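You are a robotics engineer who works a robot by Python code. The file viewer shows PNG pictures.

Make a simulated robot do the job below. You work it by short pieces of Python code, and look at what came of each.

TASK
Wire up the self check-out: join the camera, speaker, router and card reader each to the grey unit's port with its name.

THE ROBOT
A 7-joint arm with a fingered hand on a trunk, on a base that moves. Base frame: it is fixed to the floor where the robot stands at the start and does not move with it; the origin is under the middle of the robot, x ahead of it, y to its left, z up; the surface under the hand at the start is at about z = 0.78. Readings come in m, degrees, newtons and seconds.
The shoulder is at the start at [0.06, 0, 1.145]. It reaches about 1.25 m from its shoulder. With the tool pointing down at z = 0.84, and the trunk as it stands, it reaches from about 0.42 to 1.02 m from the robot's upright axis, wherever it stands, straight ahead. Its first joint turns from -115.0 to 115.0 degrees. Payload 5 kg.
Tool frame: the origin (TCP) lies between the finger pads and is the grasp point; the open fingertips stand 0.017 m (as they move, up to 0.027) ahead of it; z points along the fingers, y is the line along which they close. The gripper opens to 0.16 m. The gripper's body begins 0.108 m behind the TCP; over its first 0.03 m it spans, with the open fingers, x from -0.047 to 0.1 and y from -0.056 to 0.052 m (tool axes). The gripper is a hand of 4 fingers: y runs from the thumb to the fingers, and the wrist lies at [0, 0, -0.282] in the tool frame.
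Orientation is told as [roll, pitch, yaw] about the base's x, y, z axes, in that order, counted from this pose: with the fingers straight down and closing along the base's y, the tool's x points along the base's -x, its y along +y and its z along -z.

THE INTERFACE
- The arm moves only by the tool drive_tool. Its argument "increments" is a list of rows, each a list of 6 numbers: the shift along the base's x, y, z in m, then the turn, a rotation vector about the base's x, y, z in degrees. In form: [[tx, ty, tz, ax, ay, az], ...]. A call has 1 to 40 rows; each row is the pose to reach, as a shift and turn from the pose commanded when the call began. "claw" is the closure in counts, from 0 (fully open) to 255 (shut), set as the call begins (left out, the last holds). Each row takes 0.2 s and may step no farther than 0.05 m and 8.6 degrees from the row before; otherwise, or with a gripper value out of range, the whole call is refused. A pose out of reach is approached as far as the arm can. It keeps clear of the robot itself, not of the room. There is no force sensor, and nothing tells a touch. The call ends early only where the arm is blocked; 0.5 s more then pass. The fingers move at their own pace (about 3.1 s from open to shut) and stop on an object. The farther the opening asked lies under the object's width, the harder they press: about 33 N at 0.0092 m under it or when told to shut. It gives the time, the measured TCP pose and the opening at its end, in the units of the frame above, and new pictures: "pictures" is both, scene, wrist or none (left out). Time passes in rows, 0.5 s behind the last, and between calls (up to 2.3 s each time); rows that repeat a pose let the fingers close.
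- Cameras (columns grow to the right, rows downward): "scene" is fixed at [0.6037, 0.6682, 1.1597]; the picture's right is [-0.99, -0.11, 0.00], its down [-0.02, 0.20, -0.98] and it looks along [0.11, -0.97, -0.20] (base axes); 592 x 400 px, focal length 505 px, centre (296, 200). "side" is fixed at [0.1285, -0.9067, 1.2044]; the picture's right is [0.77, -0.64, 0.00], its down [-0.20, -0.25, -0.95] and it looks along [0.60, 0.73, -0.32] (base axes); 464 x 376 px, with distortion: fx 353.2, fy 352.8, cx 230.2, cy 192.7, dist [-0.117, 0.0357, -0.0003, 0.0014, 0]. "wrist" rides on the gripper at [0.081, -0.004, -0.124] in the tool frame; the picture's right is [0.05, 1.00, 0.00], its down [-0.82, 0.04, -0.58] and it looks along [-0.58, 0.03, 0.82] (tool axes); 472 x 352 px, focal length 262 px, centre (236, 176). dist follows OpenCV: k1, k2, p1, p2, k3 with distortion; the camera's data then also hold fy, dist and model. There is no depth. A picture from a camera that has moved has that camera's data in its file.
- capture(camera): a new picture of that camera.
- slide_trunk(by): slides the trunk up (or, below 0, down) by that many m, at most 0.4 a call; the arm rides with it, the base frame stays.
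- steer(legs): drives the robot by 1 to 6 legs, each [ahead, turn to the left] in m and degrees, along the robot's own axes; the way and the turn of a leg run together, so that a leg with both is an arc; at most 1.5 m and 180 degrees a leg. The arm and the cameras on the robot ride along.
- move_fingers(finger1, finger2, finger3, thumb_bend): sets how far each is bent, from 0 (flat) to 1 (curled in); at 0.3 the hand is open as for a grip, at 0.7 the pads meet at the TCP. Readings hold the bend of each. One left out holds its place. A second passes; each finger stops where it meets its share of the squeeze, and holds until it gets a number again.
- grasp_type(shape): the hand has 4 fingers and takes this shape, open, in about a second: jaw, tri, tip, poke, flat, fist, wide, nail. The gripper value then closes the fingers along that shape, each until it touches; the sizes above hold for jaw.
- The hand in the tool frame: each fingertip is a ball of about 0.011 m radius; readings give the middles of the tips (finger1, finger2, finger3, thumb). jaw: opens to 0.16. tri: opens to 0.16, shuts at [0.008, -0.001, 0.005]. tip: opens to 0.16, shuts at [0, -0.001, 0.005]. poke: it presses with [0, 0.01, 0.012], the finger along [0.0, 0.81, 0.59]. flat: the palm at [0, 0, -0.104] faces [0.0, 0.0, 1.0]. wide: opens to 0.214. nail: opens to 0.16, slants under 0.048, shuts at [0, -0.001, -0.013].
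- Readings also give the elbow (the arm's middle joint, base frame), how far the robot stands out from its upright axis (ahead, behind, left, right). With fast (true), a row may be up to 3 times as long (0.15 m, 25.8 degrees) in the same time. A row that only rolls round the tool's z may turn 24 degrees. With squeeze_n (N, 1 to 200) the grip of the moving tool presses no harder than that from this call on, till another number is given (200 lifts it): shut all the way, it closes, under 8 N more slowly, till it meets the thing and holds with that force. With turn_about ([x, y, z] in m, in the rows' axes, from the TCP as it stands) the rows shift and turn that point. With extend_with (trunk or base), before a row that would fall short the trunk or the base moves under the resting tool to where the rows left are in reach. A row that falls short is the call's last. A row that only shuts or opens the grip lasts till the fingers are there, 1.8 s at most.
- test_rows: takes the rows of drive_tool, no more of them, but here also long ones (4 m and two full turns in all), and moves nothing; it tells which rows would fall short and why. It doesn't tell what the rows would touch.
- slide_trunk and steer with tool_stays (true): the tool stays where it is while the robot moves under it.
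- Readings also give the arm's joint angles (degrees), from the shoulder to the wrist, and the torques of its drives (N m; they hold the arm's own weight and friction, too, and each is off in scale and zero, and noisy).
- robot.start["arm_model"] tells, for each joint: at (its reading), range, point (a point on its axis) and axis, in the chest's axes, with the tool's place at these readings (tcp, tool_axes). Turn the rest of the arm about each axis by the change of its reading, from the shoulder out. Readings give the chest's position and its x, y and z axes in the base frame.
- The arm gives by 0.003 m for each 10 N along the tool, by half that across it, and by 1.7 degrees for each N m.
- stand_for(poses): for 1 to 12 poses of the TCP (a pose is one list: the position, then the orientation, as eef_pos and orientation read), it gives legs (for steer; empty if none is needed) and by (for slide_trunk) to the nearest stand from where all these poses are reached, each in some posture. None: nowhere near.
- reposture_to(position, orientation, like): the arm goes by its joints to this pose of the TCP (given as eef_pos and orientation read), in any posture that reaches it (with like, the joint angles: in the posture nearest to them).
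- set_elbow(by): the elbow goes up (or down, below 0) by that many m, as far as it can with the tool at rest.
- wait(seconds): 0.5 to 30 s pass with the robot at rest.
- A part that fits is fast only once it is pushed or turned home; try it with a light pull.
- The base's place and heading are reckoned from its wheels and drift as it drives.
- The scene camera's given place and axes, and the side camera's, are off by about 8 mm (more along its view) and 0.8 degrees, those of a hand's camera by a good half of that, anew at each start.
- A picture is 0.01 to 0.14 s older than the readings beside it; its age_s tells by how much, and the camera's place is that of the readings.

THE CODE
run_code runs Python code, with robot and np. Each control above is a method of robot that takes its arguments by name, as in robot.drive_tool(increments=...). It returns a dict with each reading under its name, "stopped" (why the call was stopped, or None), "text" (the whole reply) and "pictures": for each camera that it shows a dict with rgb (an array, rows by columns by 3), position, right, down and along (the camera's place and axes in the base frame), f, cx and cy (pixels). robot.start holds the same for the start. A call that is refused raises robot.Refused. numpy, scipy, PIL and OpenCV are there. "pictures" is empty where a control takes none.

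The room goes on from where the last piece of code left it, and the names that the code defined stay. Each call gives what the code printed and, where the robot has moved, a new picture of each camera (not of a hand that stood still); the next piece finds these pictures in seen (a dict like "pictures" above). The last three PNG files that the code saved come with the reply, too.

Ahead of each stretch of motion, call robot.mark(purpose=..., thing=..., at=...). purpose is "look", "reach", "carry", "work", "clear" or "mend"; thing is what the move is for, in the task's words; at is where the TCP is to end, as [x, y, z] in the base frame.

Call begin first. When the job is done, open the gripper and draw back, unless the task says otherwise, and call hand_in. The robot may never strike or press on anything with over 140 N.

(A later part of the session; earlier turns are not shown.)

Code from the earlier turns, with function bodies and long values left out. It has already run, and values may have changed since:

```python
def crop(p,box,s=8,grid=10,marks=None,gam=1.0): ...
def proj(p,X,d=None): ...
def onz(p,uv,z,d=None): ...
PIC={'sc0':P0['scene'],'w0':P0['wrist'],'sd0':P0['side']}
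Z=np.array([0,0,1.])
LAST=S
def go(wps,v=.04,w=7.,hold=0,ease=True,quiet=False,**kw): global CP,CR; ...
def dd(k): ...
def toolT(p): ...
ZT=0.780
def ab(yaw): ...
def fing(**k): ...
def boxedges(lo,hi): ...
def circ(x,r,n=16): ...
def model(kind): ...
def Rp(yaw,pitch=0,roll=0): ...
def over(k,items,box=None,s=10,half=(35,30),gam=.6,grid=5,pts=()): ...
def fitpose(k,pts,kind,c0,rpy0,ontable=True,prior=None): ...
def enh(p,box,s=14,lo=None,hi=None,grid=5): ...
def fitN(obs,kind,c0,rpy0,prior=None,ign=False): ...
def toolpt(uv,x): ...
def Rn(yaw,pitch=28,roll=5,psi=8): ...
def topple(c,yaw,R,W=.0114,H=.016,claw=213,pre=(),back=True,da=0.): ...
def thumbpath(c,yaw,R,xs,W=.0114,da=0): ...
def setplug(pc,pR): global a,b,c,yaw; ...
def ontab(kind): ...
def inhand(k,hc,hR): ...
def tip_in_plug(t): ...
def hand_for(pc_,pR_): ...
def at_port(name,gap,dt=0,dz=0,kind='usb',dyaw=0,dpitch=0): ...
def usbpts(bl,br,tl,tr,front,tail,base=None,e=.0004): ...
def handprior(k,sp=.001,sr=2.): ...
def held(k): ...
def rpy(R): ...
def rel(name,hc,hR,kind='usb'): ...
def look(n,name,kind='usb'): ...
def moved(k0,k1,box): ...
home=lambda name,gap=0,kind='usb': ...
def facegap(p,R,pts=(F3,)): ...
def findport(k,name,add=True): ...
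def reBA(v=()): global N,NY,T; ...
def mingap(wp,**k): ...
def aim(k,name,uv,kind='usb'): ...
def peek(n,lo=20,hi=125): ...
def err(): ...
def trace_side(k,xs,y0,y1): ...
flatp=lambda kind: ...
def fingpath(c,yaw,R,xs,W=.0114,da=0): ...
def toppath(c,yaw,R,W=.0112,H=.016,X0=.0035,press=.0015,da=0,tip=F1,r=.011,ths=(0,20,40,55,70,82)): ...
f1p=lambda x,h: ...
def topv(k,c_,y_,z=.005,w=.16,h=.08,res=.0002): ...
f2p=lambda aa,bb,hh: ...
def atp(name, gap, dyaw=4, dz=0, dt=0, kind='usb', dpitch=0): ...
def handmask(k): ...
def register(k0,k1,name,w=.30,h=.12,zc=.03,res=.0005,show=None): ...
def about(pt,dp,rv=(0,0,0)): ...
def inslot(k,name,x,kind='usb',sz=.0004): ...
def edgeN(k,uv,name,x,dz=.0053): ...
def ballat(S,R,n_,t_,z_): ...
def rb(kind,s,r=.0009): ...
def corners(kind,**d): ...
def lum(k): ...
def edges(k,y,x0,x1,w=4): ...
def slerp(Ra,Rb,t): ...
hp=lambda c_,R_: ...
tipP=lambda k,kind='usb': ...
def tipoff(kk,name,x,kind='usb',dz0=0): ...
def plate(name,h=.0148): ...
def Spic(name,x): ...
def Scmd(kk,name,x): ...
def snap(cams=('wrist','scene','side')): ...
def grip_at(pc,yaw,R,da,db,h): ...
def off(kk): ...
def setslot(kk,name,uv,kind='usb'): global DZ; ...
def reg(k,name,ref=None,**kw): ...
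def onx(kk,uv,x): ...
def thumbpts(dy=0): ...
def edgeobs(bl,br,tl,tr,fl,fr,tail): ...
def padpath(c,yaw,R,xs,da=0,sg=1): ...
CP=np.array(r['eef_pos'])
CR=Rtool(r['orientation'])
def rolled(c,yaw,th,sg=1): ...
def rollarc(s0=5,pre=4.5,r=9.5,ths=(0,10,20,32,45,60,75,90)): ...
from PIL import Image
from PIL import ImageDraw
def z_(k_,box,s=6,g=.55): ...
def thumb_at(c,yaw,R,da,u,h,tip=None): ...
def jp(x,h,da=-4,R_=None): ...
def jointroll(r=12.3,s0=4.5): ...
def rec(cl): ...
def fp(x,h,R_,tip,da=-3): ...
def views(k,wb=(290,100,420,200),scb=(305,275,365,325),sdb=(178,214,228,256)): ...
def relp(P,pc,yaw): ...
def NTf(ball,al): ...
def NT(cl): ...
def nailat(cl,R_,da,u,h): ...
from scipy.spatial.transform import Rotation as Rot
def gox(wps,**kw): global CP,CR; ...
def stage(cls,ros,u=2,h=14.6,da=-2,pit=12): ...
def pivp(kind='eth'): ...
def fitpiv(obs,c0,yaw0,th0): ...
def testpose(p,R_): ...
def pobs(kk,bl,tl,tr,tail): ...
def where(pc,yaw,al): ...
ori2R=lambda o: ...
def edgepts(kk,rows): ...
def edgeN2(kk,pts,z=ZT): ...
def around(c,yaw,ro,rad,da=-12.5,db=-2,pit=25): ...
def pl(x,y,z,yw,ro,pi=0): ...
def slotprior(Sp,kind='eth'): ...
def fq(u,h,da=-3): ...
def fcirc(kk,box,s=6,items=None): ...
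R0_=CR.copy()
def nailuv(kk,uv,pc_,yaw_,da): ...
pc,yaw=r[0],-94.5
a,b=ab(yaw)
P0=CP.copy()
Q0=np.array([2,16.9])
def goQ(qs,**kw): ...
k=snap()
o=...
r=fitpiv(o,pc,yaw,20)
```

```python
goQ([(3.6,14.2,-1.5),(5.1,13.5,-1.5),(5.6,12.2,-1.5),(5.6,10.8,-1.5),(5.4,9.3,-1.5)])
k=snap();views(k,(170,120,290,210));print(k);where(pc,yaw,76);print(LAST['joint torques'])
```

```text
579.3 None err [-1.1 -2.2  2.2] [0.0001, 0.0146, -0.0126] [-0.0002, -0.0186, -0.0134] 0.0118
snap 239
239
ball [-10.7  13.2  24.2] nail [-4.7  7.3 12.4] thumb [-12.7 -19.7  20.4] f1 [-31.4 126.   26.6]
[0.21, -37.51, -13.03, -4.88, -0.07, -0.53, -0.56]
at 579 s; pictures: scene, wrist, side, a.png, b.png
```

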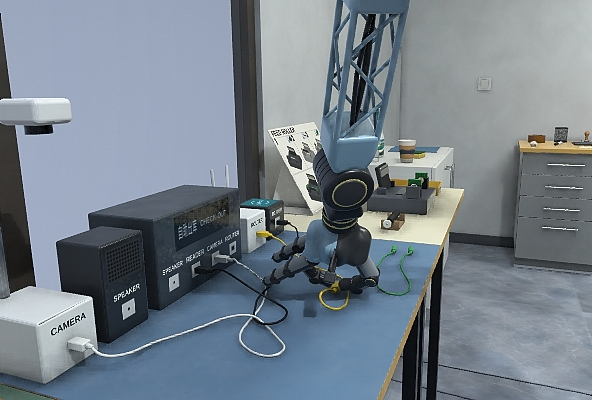

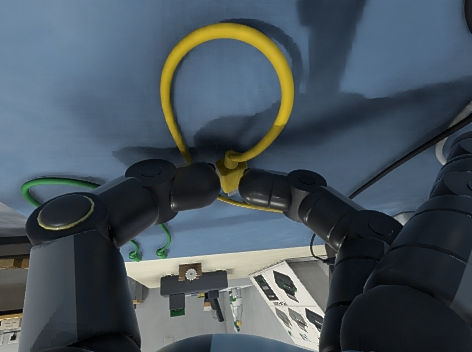

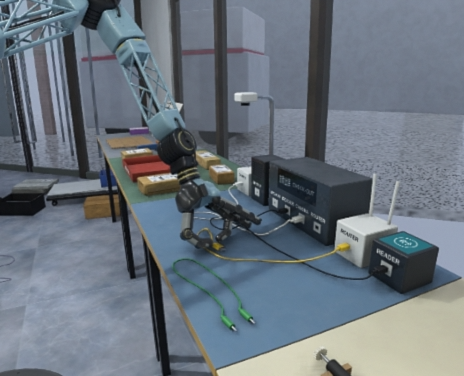

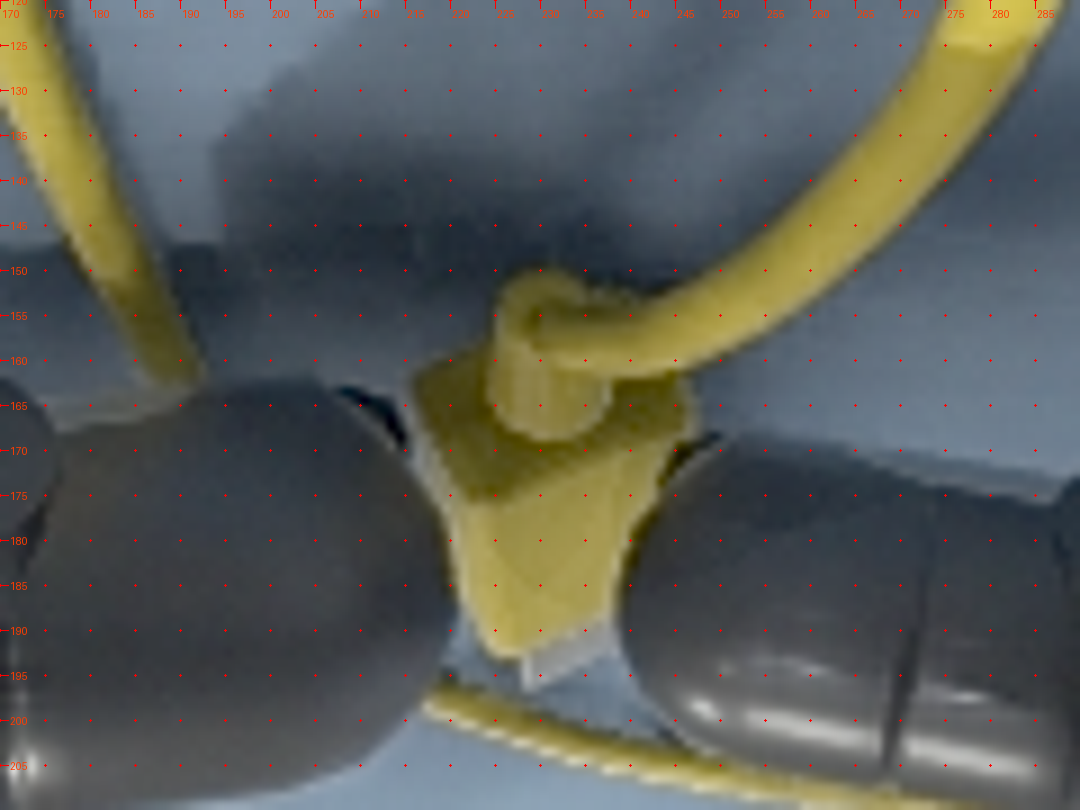

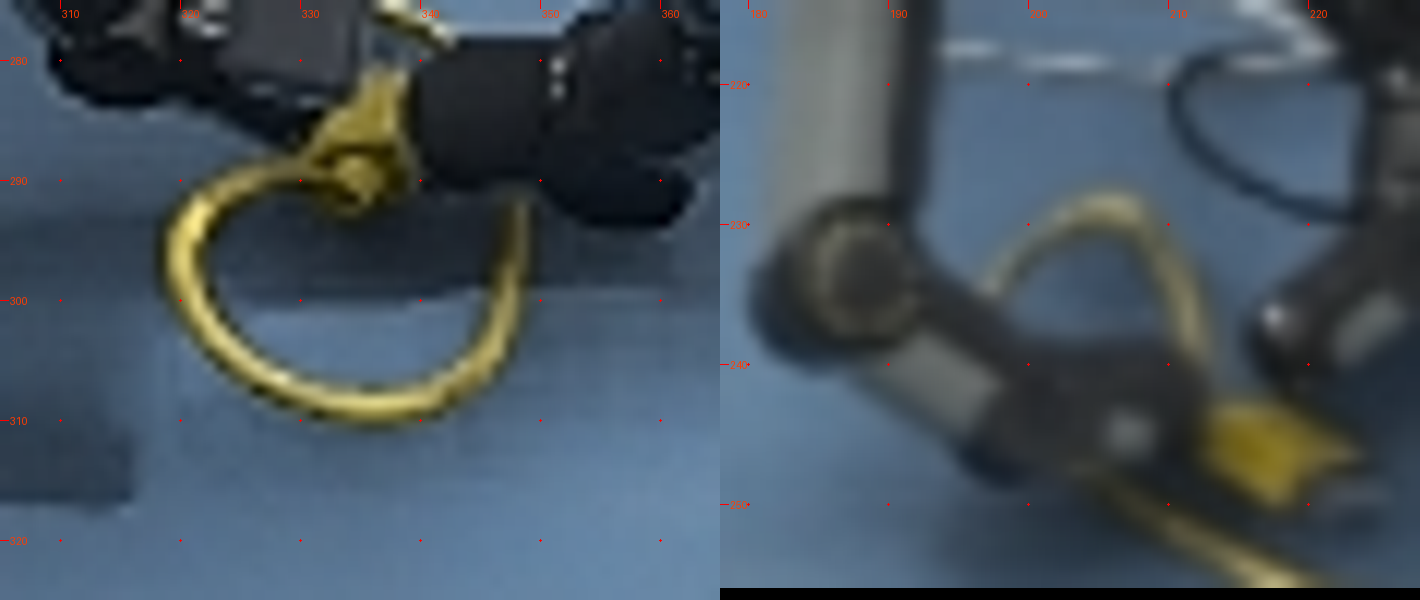

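```python
o={'w239':{('p',-0.0131,-0.0076,-0.0052):(215.7,161.7),('p',-0.0133,-0.0078,0.0054):(222.7,176),('p',-0.0133,0.0078,0.0054):(247.3,166.3),('p',-0.0225,0,0):(230.5,154.7),('p',0.0131,-0.0076,0.0052):(225.7,192.7)}}
r=fitpiv(o,pc,yaw,20); where(r[0],r[1],76)
for da in (-10,-8,-6):
    print(da,[nailuv('w239',uv,r[0],r[1],da) for uv in [(244,173),(246,169.5),(250,168.3),(215,169),(212.5,164.5),(207.5,163)]])
i1=crop(PIC['w239'],(200,145,260,200),s=16,grid=5,gam=.5); i1.save('a.png')
```

```text
yaw,back [-93.7  18.4] flat centre [ 0.6286 -0.2495  0.7856] res [ 0.1 -0.3 -0.   0.1 -0.1 -0.6  0.   1.  -0.1 -0.3]
ball [-11.6  13.   24.2] nail [-5.7  6.9 12.4] thumb [-14.  -20.   20.4] f1 [-30.6 126.   26.6]
-10 [array([-10. ,   9. ,  13.8]), array([-10. ,  10.5,  11.7]), array([-10. ,  13. ,  11.2]), array([-10. ,  -7.7,   9.1]), array([-10. ,  -9. ,   5.9]), array([-10. , -11.9,   4.5])]
-8 [array([-8. ,  9.2, 12.9]), array([-8. , 10.7, 10.7]), array([-8. , 13.1, 10.2]), array([-8. , -7.8,  8.1]), array([-8. , -9.1,  4.8]), array([ -8. , -12.1,   3.4])]
-6 [array([-6. ,  9.3, 11.9]), array([-6. , 10.8,  9.7]), array([-6. , 13.3,  9.2]), array([-6. , -7.9,  7.1]), array([-6. , -9.2,  3.8]), array([ -6. , -12.2,   2.4])]
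at 579 s; pictures: a.png
```

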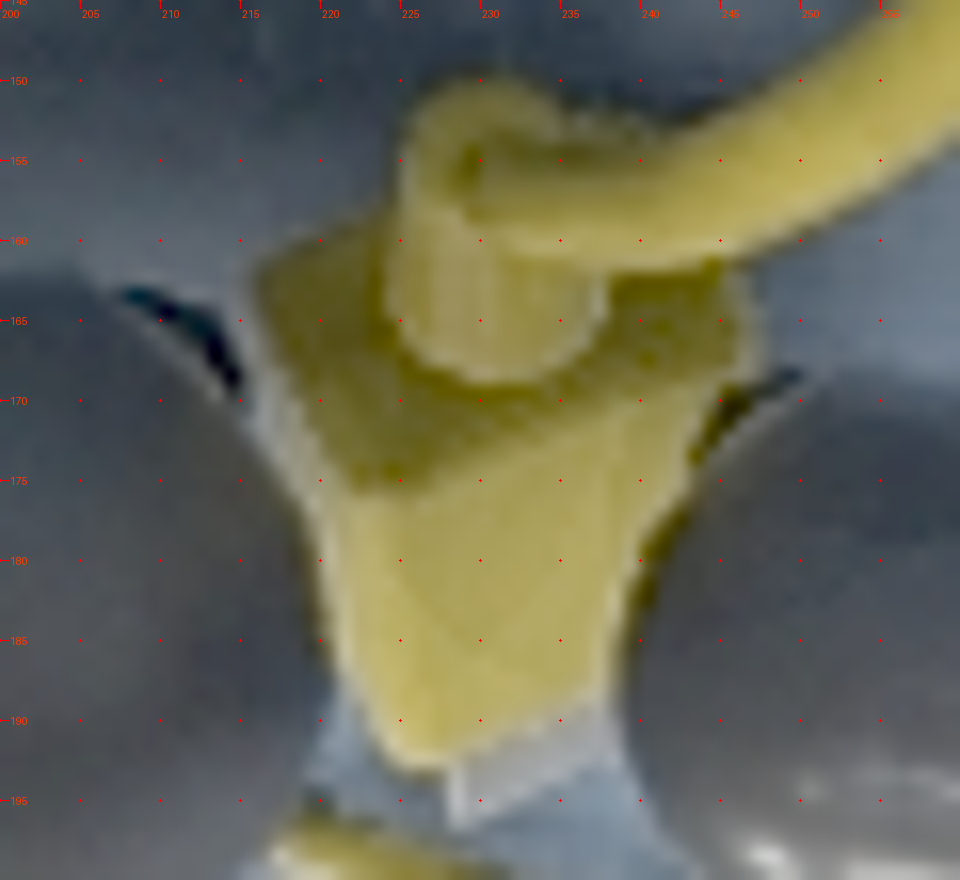

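```python
pc,yaw=r[0],-94.0; a,b=ab(yaw)
A_=np.r_[pc[:2],ZT]+a*-.0095+b*.0115+Z*.011
P1=CP.copy();R1=CR.copy()
def rollabout(P,R_,C_,deg,axis):
    Q=Rot.from_rotvec(np.array(axis)*np.radians(deg)).as_matrix(); return C_+Q@(P-C_),Q@R_
wp=[]
for f in (.33,.66,1.):
    p,R_=rollabout(P1,R1,A_,-4*f,a); wp.append((p-b*.003*f+Z*.0005*f,R_))
gox(wp)
k=snap();views(k,(170,120,290,210));print(k);where(pc,yaw,76);print(LAST['joint torques'])
```

```text
580.4 None err [-1.3 -1.2  2.1] [-0.0003, 0.0148, -0.0112] [-0.0002, -0.0186, -0.0134] 0.0091
snap 240
240
ball [-11.6  10.5  23.4] nail [-5.6  3.8 12. ] thumb [-14.8 -22.8  22.8] f1 [-32.5 123.1  19.5]
[0.29, -39.43, -13.49, -5.9, -0.11, -0.72, -0.51]
at 580 s; pictures: scene, wrist, side, a.png, b.png
```

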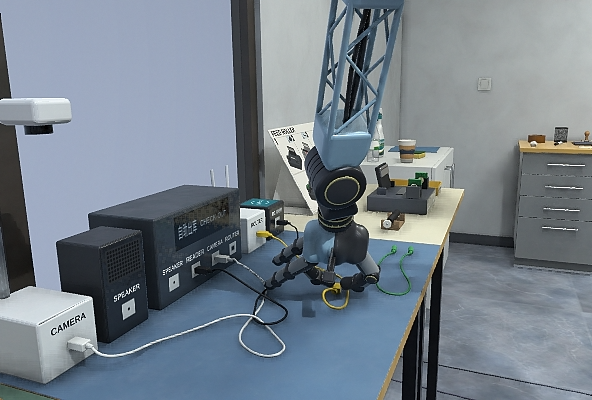

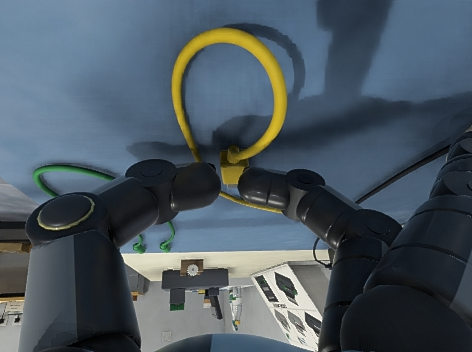

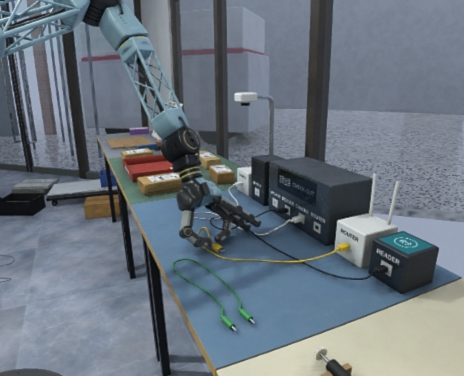

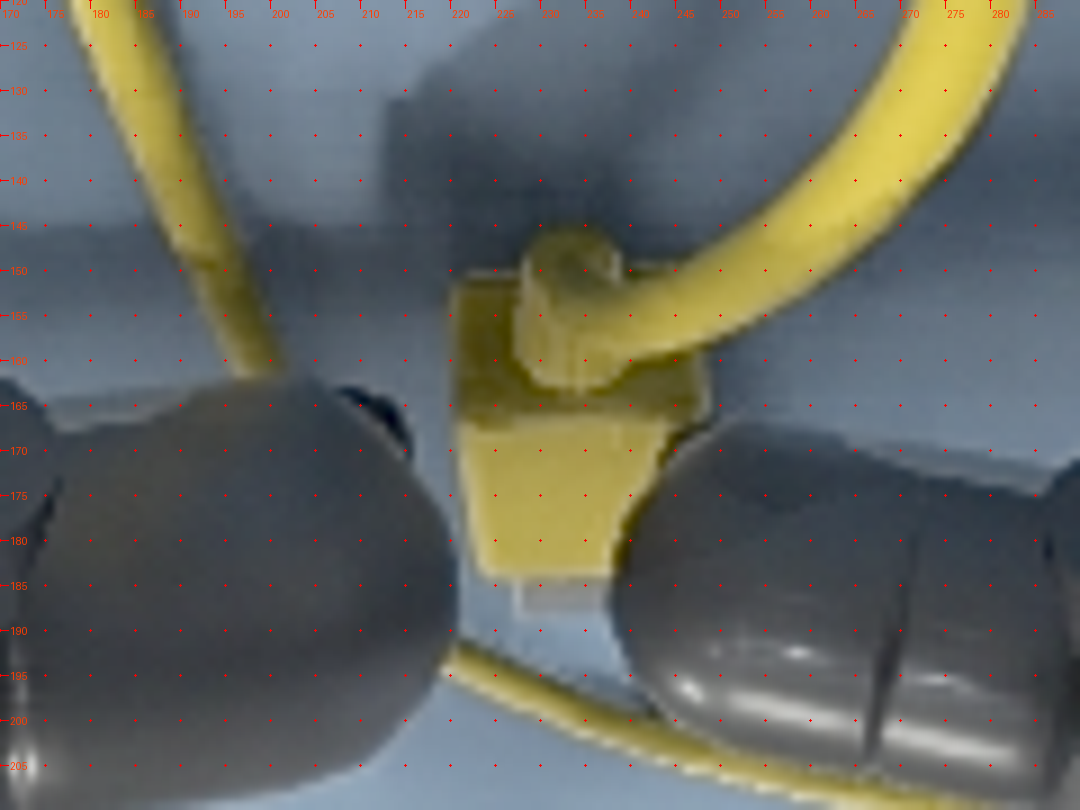

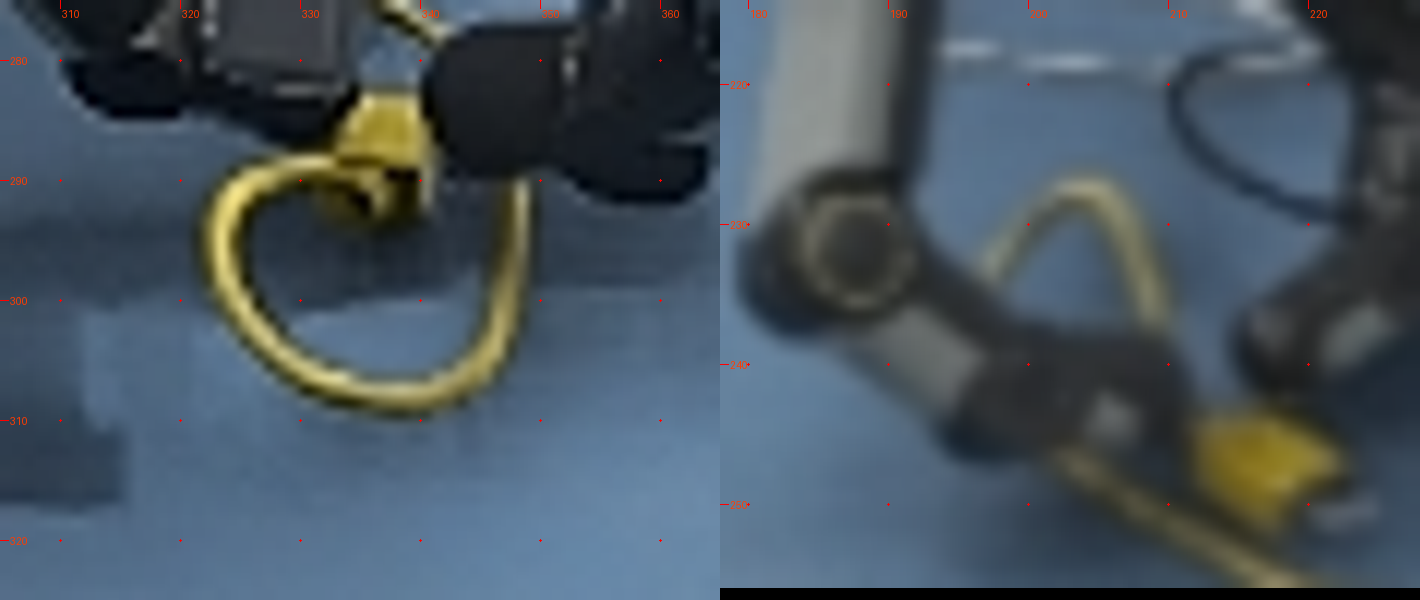

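```python
P2=CP.copy();R2=CR.copy()
gox([(P2+a*da*1e-3+b*db*1e-3,R2) for da,db in [(2.5,.3),(5,1.1),(2,1.9),(-1.5,2.7)]])
k=snap();views(k,(170,120,290,210));print(k);where(pc,yaw,76);print(LAST['joint torques'])
```

```text
581.7 None err [-1.3 -1.4  0.6] [-0.0008, 0.0173, -0.0106] [-0.0002, -0.0186, -0.0134] 0.0122
snap 241
241
ball [-11.9  15.7  21.7] nail [-6.   9.  10.4] thumb [-16.2 -20.   21.3] f1 [-33.4 125.9  17.6]
[-0.81, -41.15, -15.74, -5.4, -0.02, -0.1, -0.38]
at 582 s; pictures: scene, wrist, side, a.png, b.png
```

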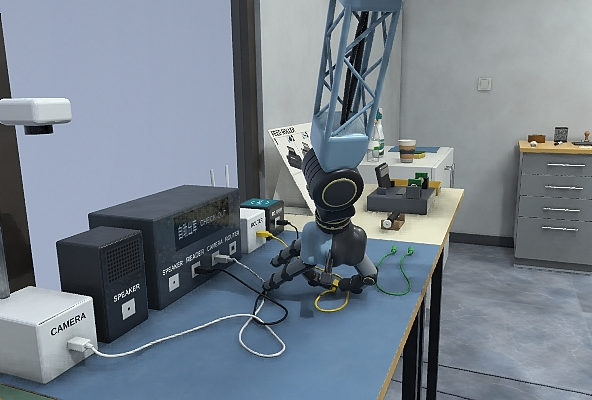

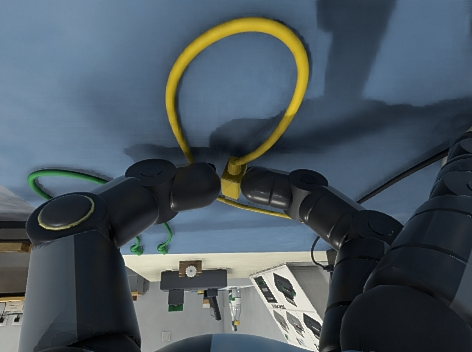

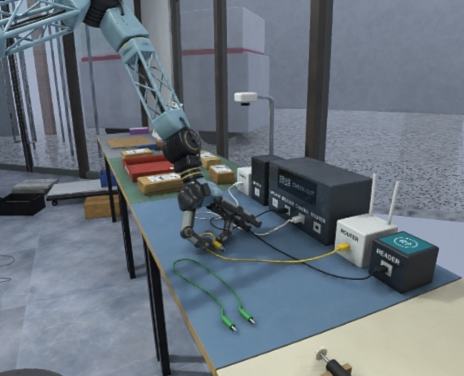

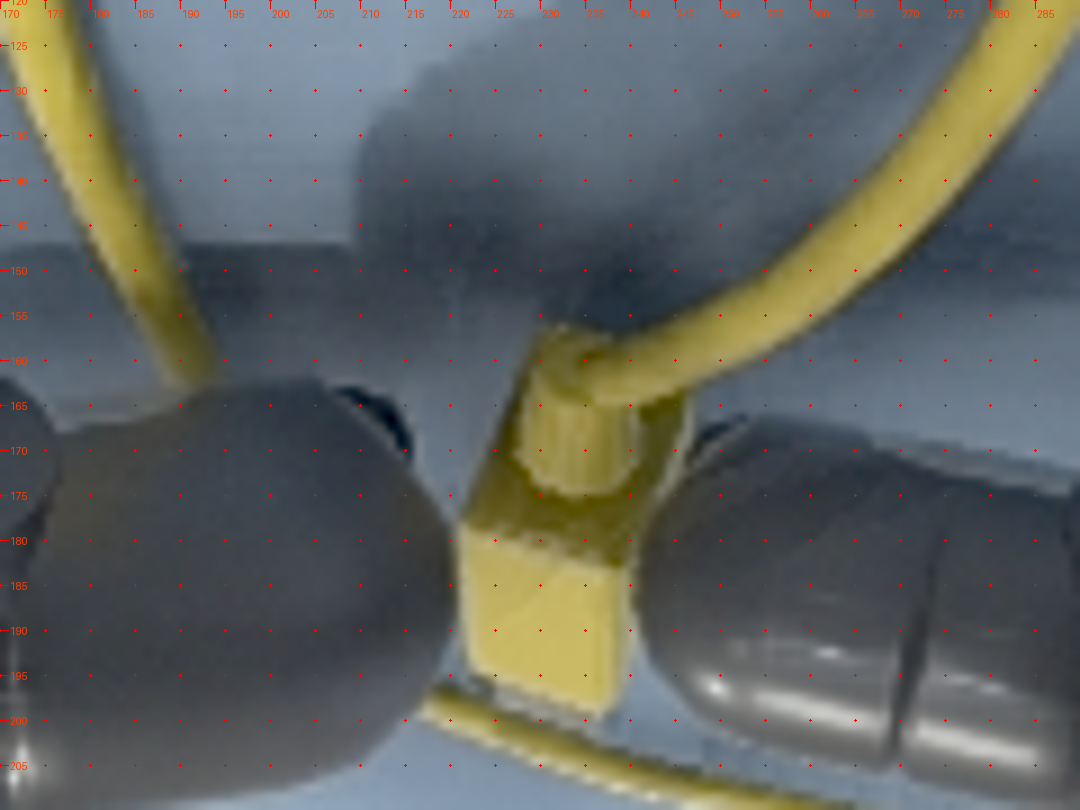

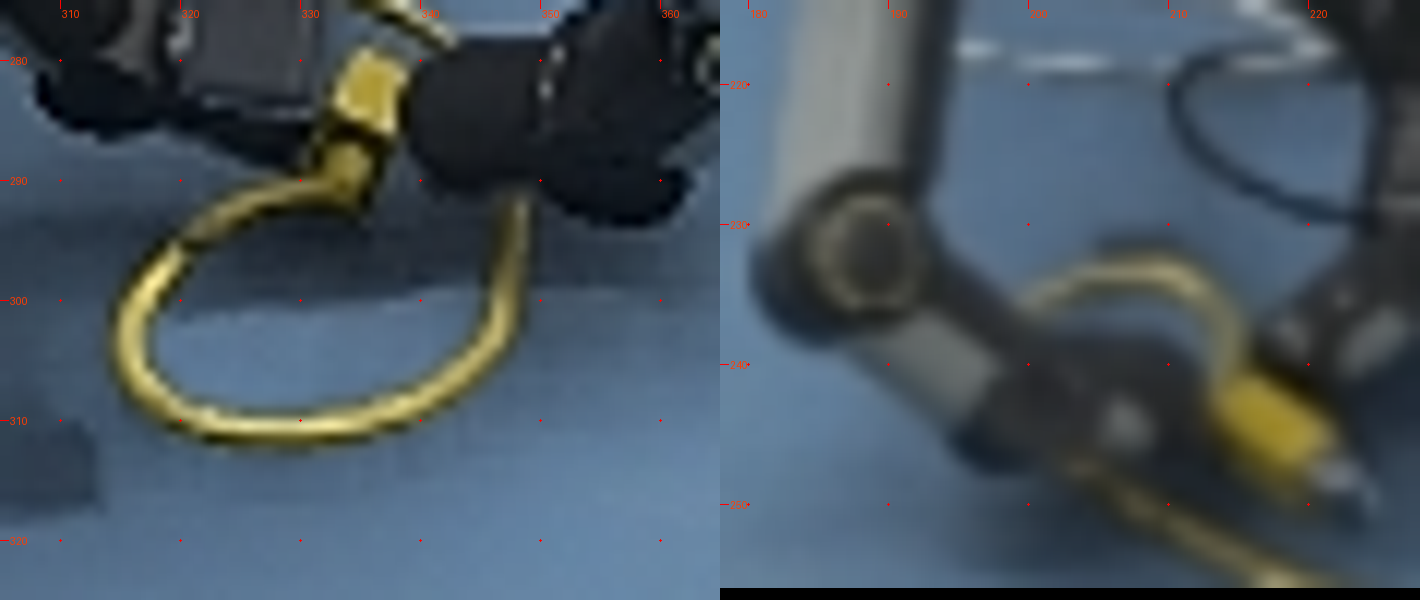

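```python
def topview(kk,x0=0.40,x1=0.92,y0=-0.66,y1=0.12,res=0.0008,z=ZT+.002):
    xs_=np.arange(x1,x0,-res); ys_=np.arange(y1,y0,-res)
    X,Y=np.meshgrid(xs_,ys_,indexing='ij'); P=np.stack([X,Y,np.full_like(X,z)],-1).reshape(-1,3)
    uv=np.array(proj(PIC[kk],P,dd(kk)))
    if uv.shape[0]!=len(P): uv=uv.T
    import cv2
    im=cv2.remap(PIC[kk]['rgb'],uv[:,0].reshape(X.shape).astype('f4'),uv[:,1].reshape(X.shape).astype('f4'),cv2.INTER_LINEAR)
    im=Image.fromarray(im); d=ImageDraw.Draw(im)
    for x in np.arange(np.ceil(x0*10)/10,x1,.1):
        d.line([0,(x1-x)/res,8,(x1-x)/res],fill='red'); d.text((10,(x1-x)/res),'%.1f'%x,fill='red')
        for y in np.arange(np.ceil(y0*10)/10,y1,.1):
            u,v=(y1-y)/res,(x1-x)/res; d.ellipse([u-1,v-1,u+1,v+1],fill='red')
    for y in np.arange(np.ceil(y0*10)/10,y1,.1): d.text(((y1-y)/res,2),'%.1f'%y,fill='red')
    return im
print(sorted([k for k in PIC if k.startswith('sd')],key=lambda s:int(s[2:]) if s[2:].isdigit() else -1)[:6])
k0=sorted([k for k in PIC if k.startswith('sd')],key=lambda s:int(s[2:]) if s[2:].isdigit() else -1)[0]
topview(k0).save('a.png'); topview('sd241').save('b.png'); topview('sc241').save('c.png')
```

```text
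['sd0', 'sd1', 'sd2', 'sd3', 'sd4', 'sd5']
at 582 s; pictures: a.png, b.png, c.png
```

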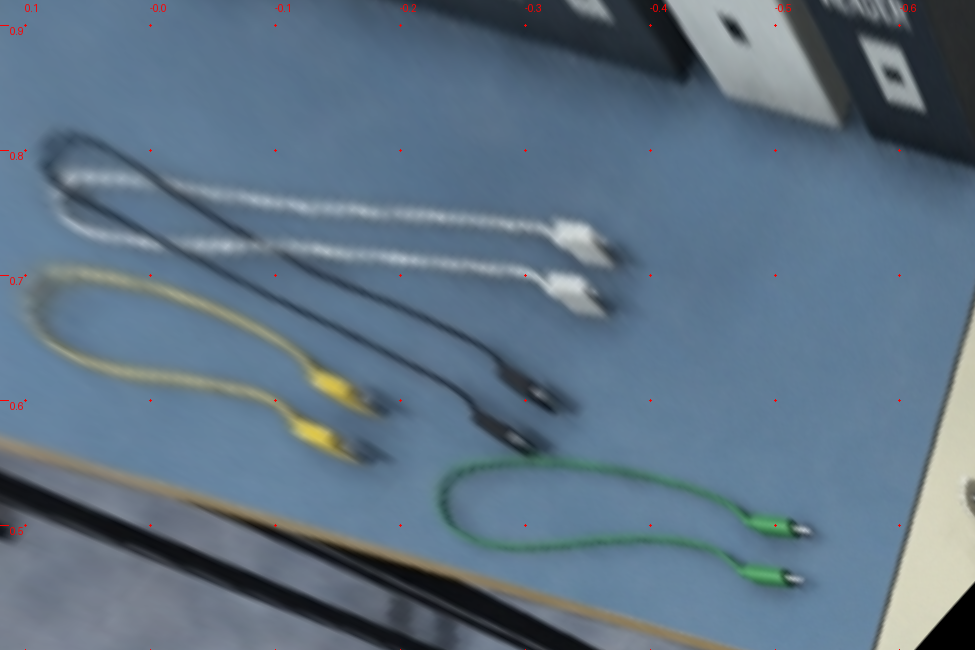

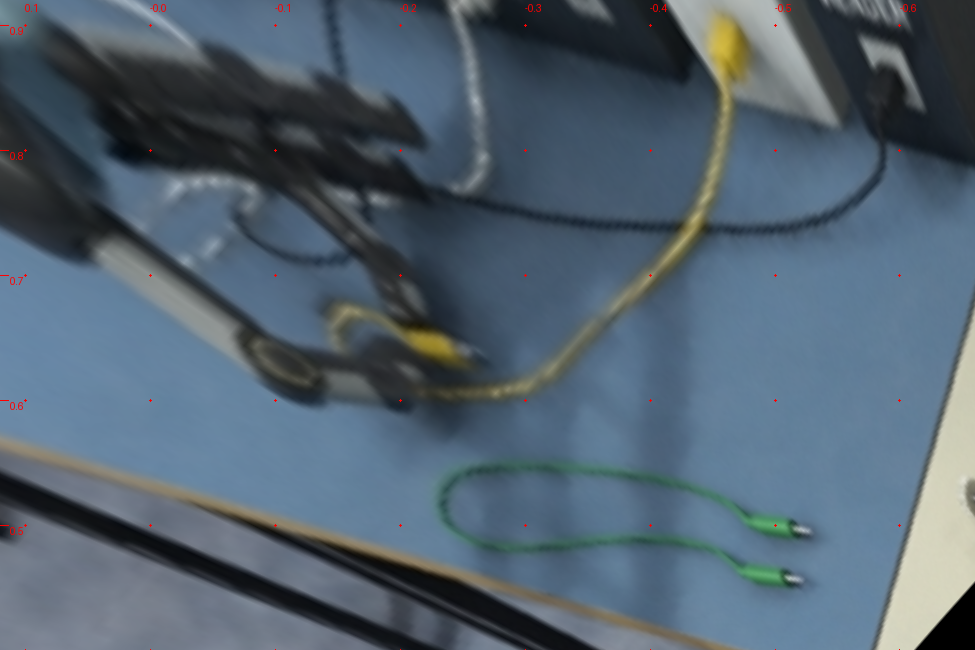

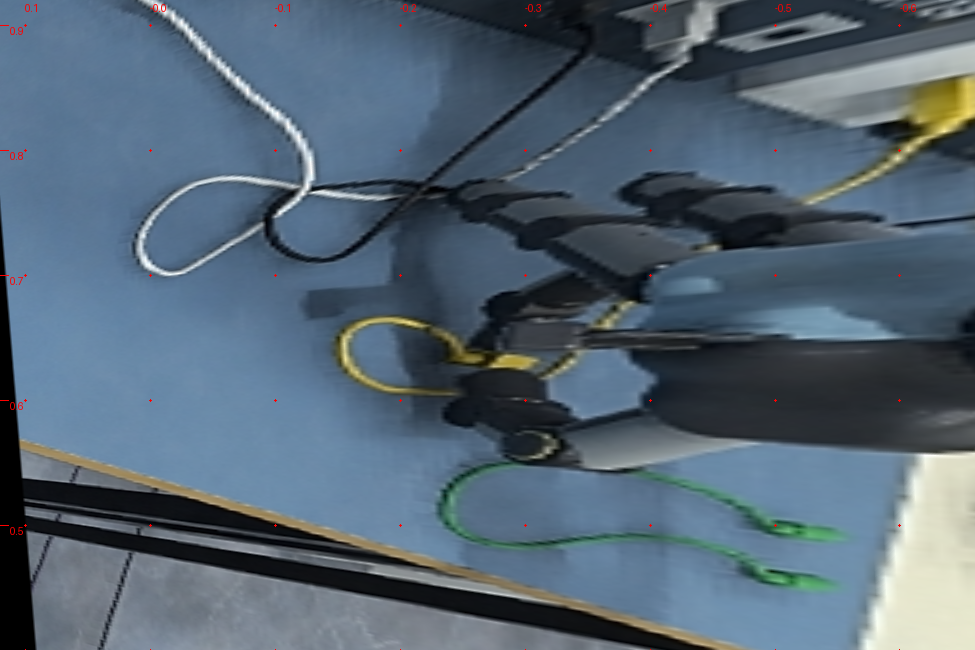

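```python
o={'w241':{('p',-0.0131,-0.0076,-0.0052):(221.5,178.5),('p',-0.0133,-0.0078,0.0054):(239.3,183.3),('p',-0.0133,0.0078,0.0054):(247,163),('p',-0.0225,0,0):(234,160.5),('p',0.0131,-0.0076,-0.0052):(222.5,195),('p',0.0131,-0.0076,0.0052):(237.5,199.3)}}
r=fitpiv(o,pc,yaw,68); where(r[0],r[1],76)
print(LAST["joints allow a turn about the tool's z of"],LAST['joint angles'])
for y_ in (60,74,85,95):
    p,R_=grip_at(np.array([.60,-.035,0]),y_,Rn(y_,28,8,.5),-10,-1,24)
    pm,Rm=grip_at(np.array([.63,-.14,0]),-5,Rn(-5,28,8,.5),-10,-1,60)
    rows=[[float(x) for x in np.r_[q-CP,Rot.from_matrix(Q@CR.T).as_rotvec(degrees=True)]] for q,Q in [(pm,Rm),(p,R_)]]
    print(y_,robot.test_rows(increments=rows)['text'][:400])
```

```text
yaw,back [-96.1  68.9] flat centre [ 0.6206 -0.251   0.7856] res [ 0.  -0.2 -0.5  0.6 -0.  -1.7  0.5  1.9  0.2 -0.7 -0.2 -0.2]
ball [-14.9  23.1  21.7] nail [-8.6 16.5 10.4] thumb [-17.8 -12.8  21.3] f1 [-40.4 132.4  17.6]
[220.0, -250.0] [-16.3, 64.0, -31.2, 110.9, -16.7, 10.3, 26.4]
60 every row is in reach
fingertips at the last pose, as now bent (base frame): [[0.471, -0.006, 0.808], [0.58, -0.036, 0.805], [0.501, 0.038, 0.836], [0.609, -0.053, 0.802]]
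74 every row is in reach
fingertips at the last pose, as now bent (base frame): [[0.468, -0.038, 0.808], [0.581, -0.04, 0.805], [0.486, 0.012, 0.836], [0.613, -0.05, 0.802]]
85 every row is in reach
fingertips at the last pose, as now bent (base frame): [[0.471, -0.063, 0.808], [0.582, -0.044, 0.805], [0.479, -0.011, 0.836], [0.616, -0.047, 0.802]]
95 every row is in reach
fingertips at the last pose, as now bent (base frame): [[0.477, -0.085, 0.808], [0.584, -0.047, 0.805], [0.476, -0.032, 0.836], [0.618, -0.044, 0.802]]
at 582 s; pictures: scene, wrist, side
```

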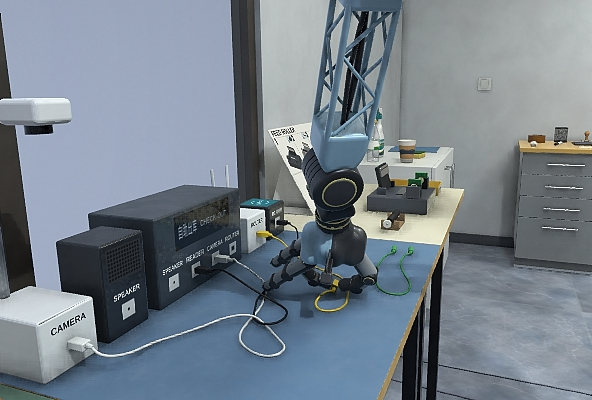

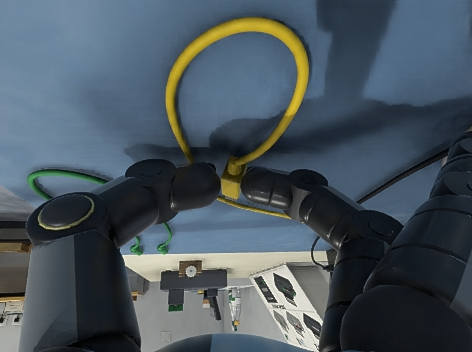

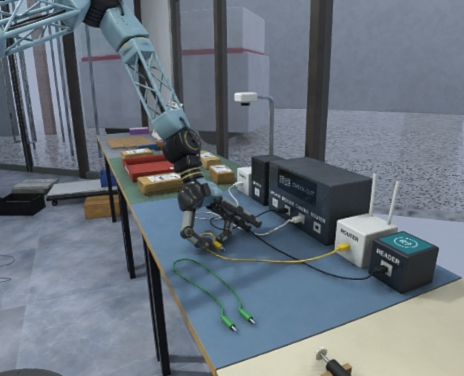

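```python
pc,yaw=r[0],-96.0; a,b=ab(yaw); c=pc+b*.0136
R=Rn(yaw,28,8,.5); p,_=grip_at(c,yaw,R,-9.5,-1,24.5)
robot.mark(purpose='mend',thing='yellow router plug, picked up to straighten its cord',at=[float(x) for x in p])
go([(p+off('w241')*0,R)],v=.005,w=3,ease=False,quiet=True)
gox([(CP,CR)],claw=255,squeeze_n=10)
go([(CP+Z*.016,CR)],v=.008,ease=False,quiet=True)
k=snap();views(k,(170,120,290,210));print(k,LAST['gripper_width'],LAST['fingertips'])
```

```text
584.4 None err [-1.4 -0.4  1.2] [0.0002, 0.0121, -0.0121] [-0.0003, -0.0157, -0.0136] 0.0049
snap 242
242 0.0045 [[0.0305, 0.1013, 0.0008], [0.0002, 0.0121, -0.0121], [-0.03, 0.1027, 0.0005], [-0.0003, -0.0157, -0.0136]]
at 585 s; pictures: scene, wrist, side, a.png, b.png
```

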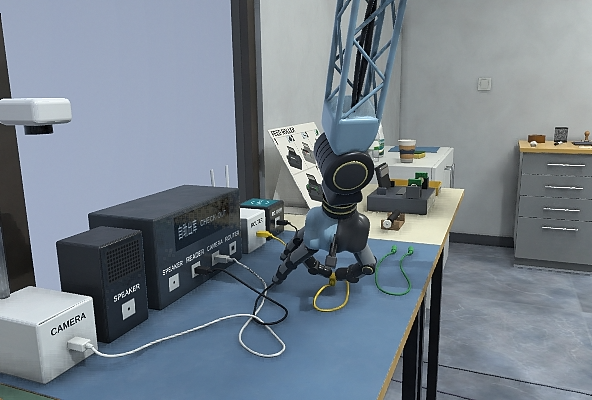

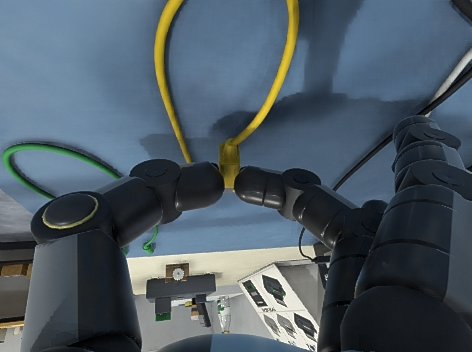

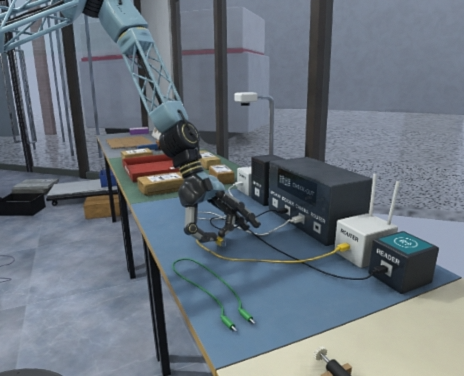

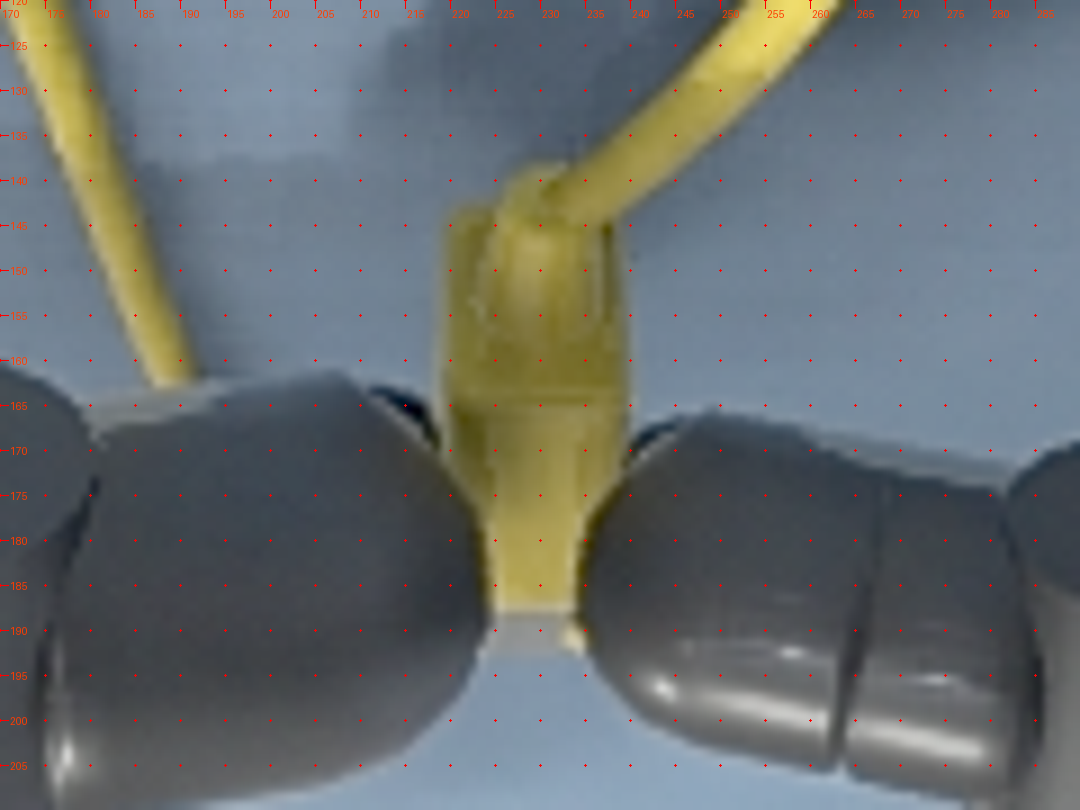

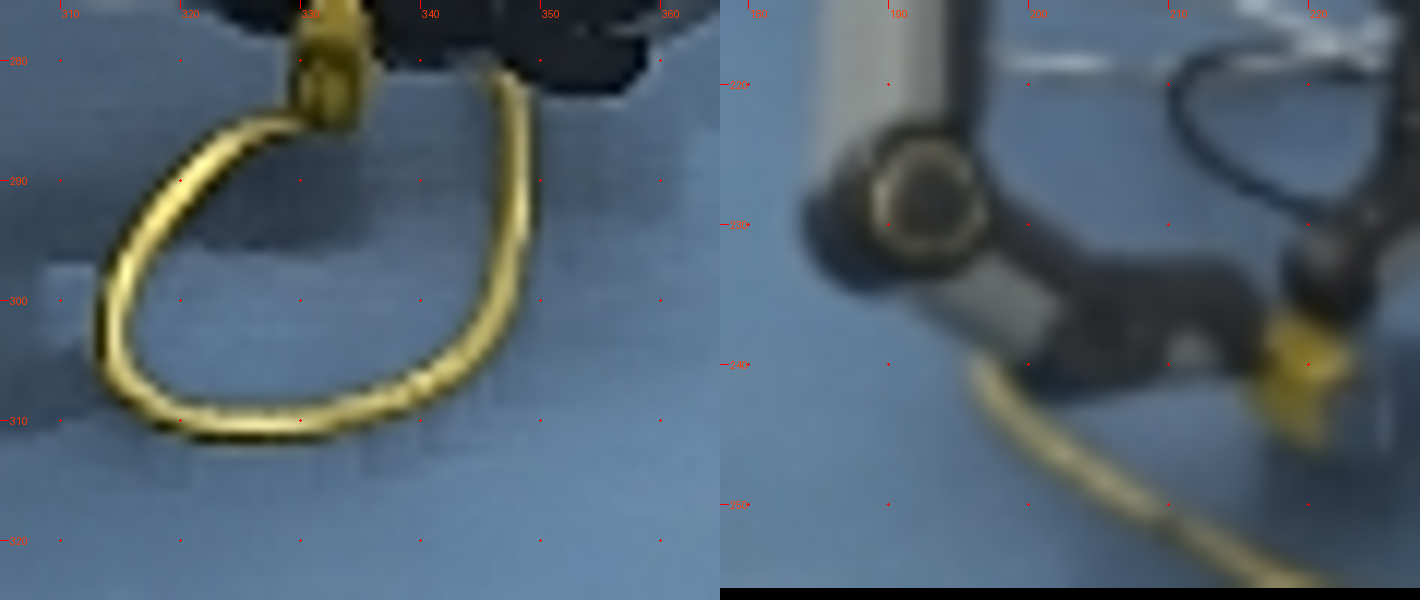

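```python
fing(finger1=0,finger3=0)
c2=np.array([.590,-.035,.788]); y2_=92
G=lambda x,y,yw,h: grip_at(np.array([x,y,0]),yw,Rn(yw,28,8,.5),-9.5,-1,h)
robot.mark(purpose='mend',thing='yellow router plug, cord laid out straight',at=[float(x) for x in G(c2[0],c2[1],y2_,24.5)[0]])
go([G(.672,-.20,-45,62),G(.672,-.125,5,70),G(.63,-.065,55,58)],v=.03,w=8,quiet=True)
go([G(c2[0],c2[1],y2_,34)],v=.025,w=8,quiet=True)
k=snap();print(k,LAST['gripper_width'],LAST['joint angles']);crop(PIC['w%d'%k],(170,110,290,210),s=8,grid=5,gam=.6).save('a.png');topview('sd%d'%k).save('b.png')
```

```text
586.3 0.1203 [0.09, 0.74, 0.1, 0.6] [[0.0305, 0.1158, -0.008], [0.0002, 0.0121, -0.0121], [-0.0303, 0.1169, -0.0072], [-0.0003, -0.0157, -0.0136]] [0.6345, -0.2507, 0.8084] [8.8, -27.8, -99.5]
snap 243
243 0.1223 [-22.6, 74.0, -50.0, 109.5, -97.5, -76.7, -78.1]
at 593 s; pictures: scene, wrist, side, a.png, b.png
```

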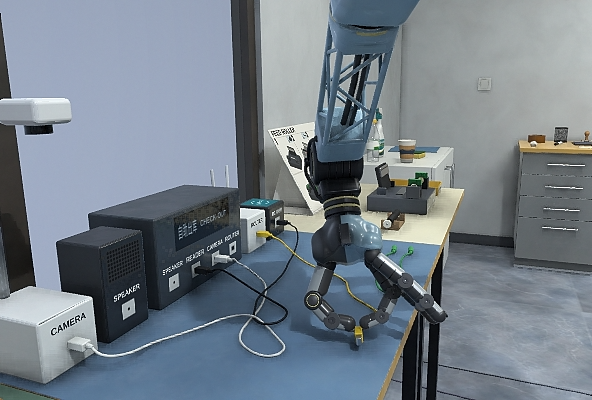

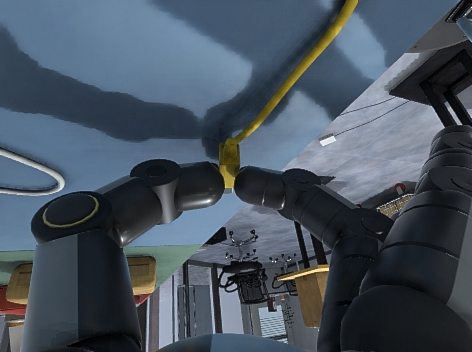

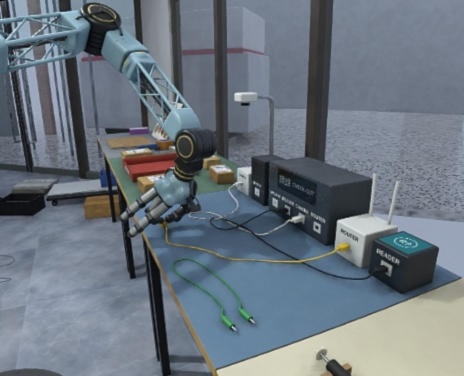

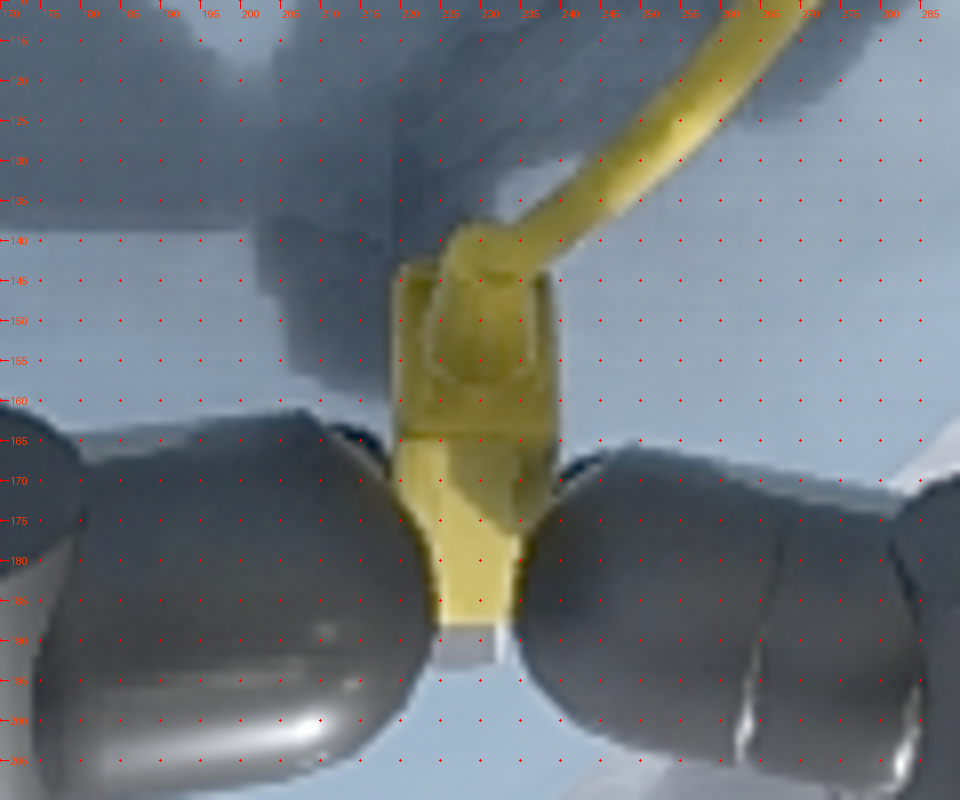

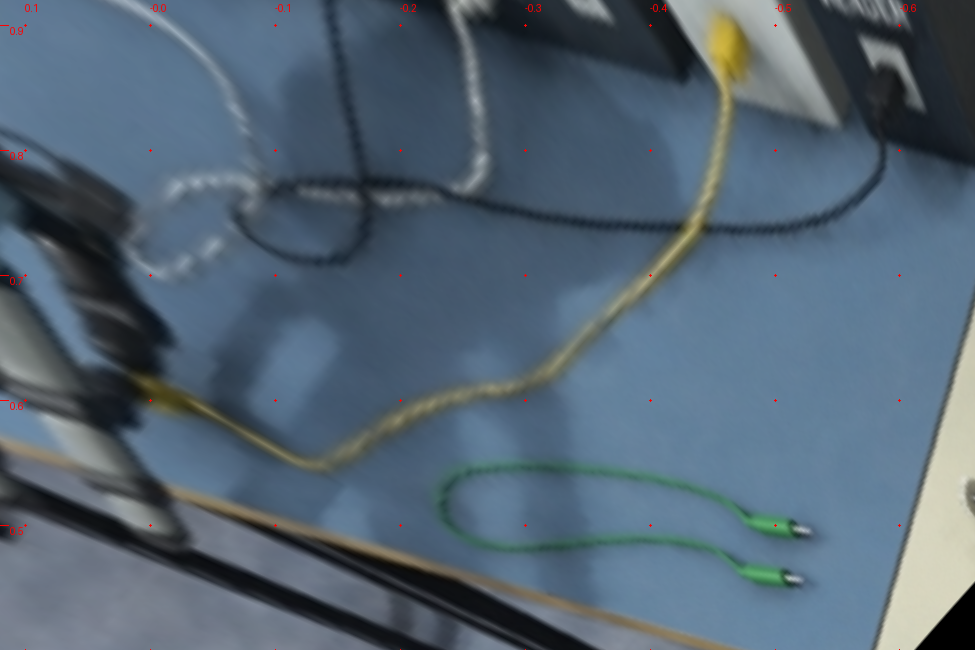

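```python
c2=np.array([.597,.000,.788]); y2_=92
go([G(c2[0],c2[1]-.004,y2_,31),G(c2[0],c2[1],y2_,25.3)],v=[.015,.005],w=8,quiet=True)
k=snap();print(k,LAST['gripper_width'],LAST['joint torques']);err();crop(PIC['w%d'%k],(170,110,290,210),s=8,grid=5,gam=.6).save('a.png');topview('sd%d'%k).save('b.png');crop(PIC['sc%d'%k],(310,300,410,375),s=10).save('c.png')
```

```text
snap 244
244 0.1223 [0.75, -40.5, -18.7, -3.85, -0.01, -1.12, -0.43]
short by N,T,Z [0.6 1.9 0.2]
at 594 s; pictures: scene, wrist, side, a.png, b.png, c.png
```

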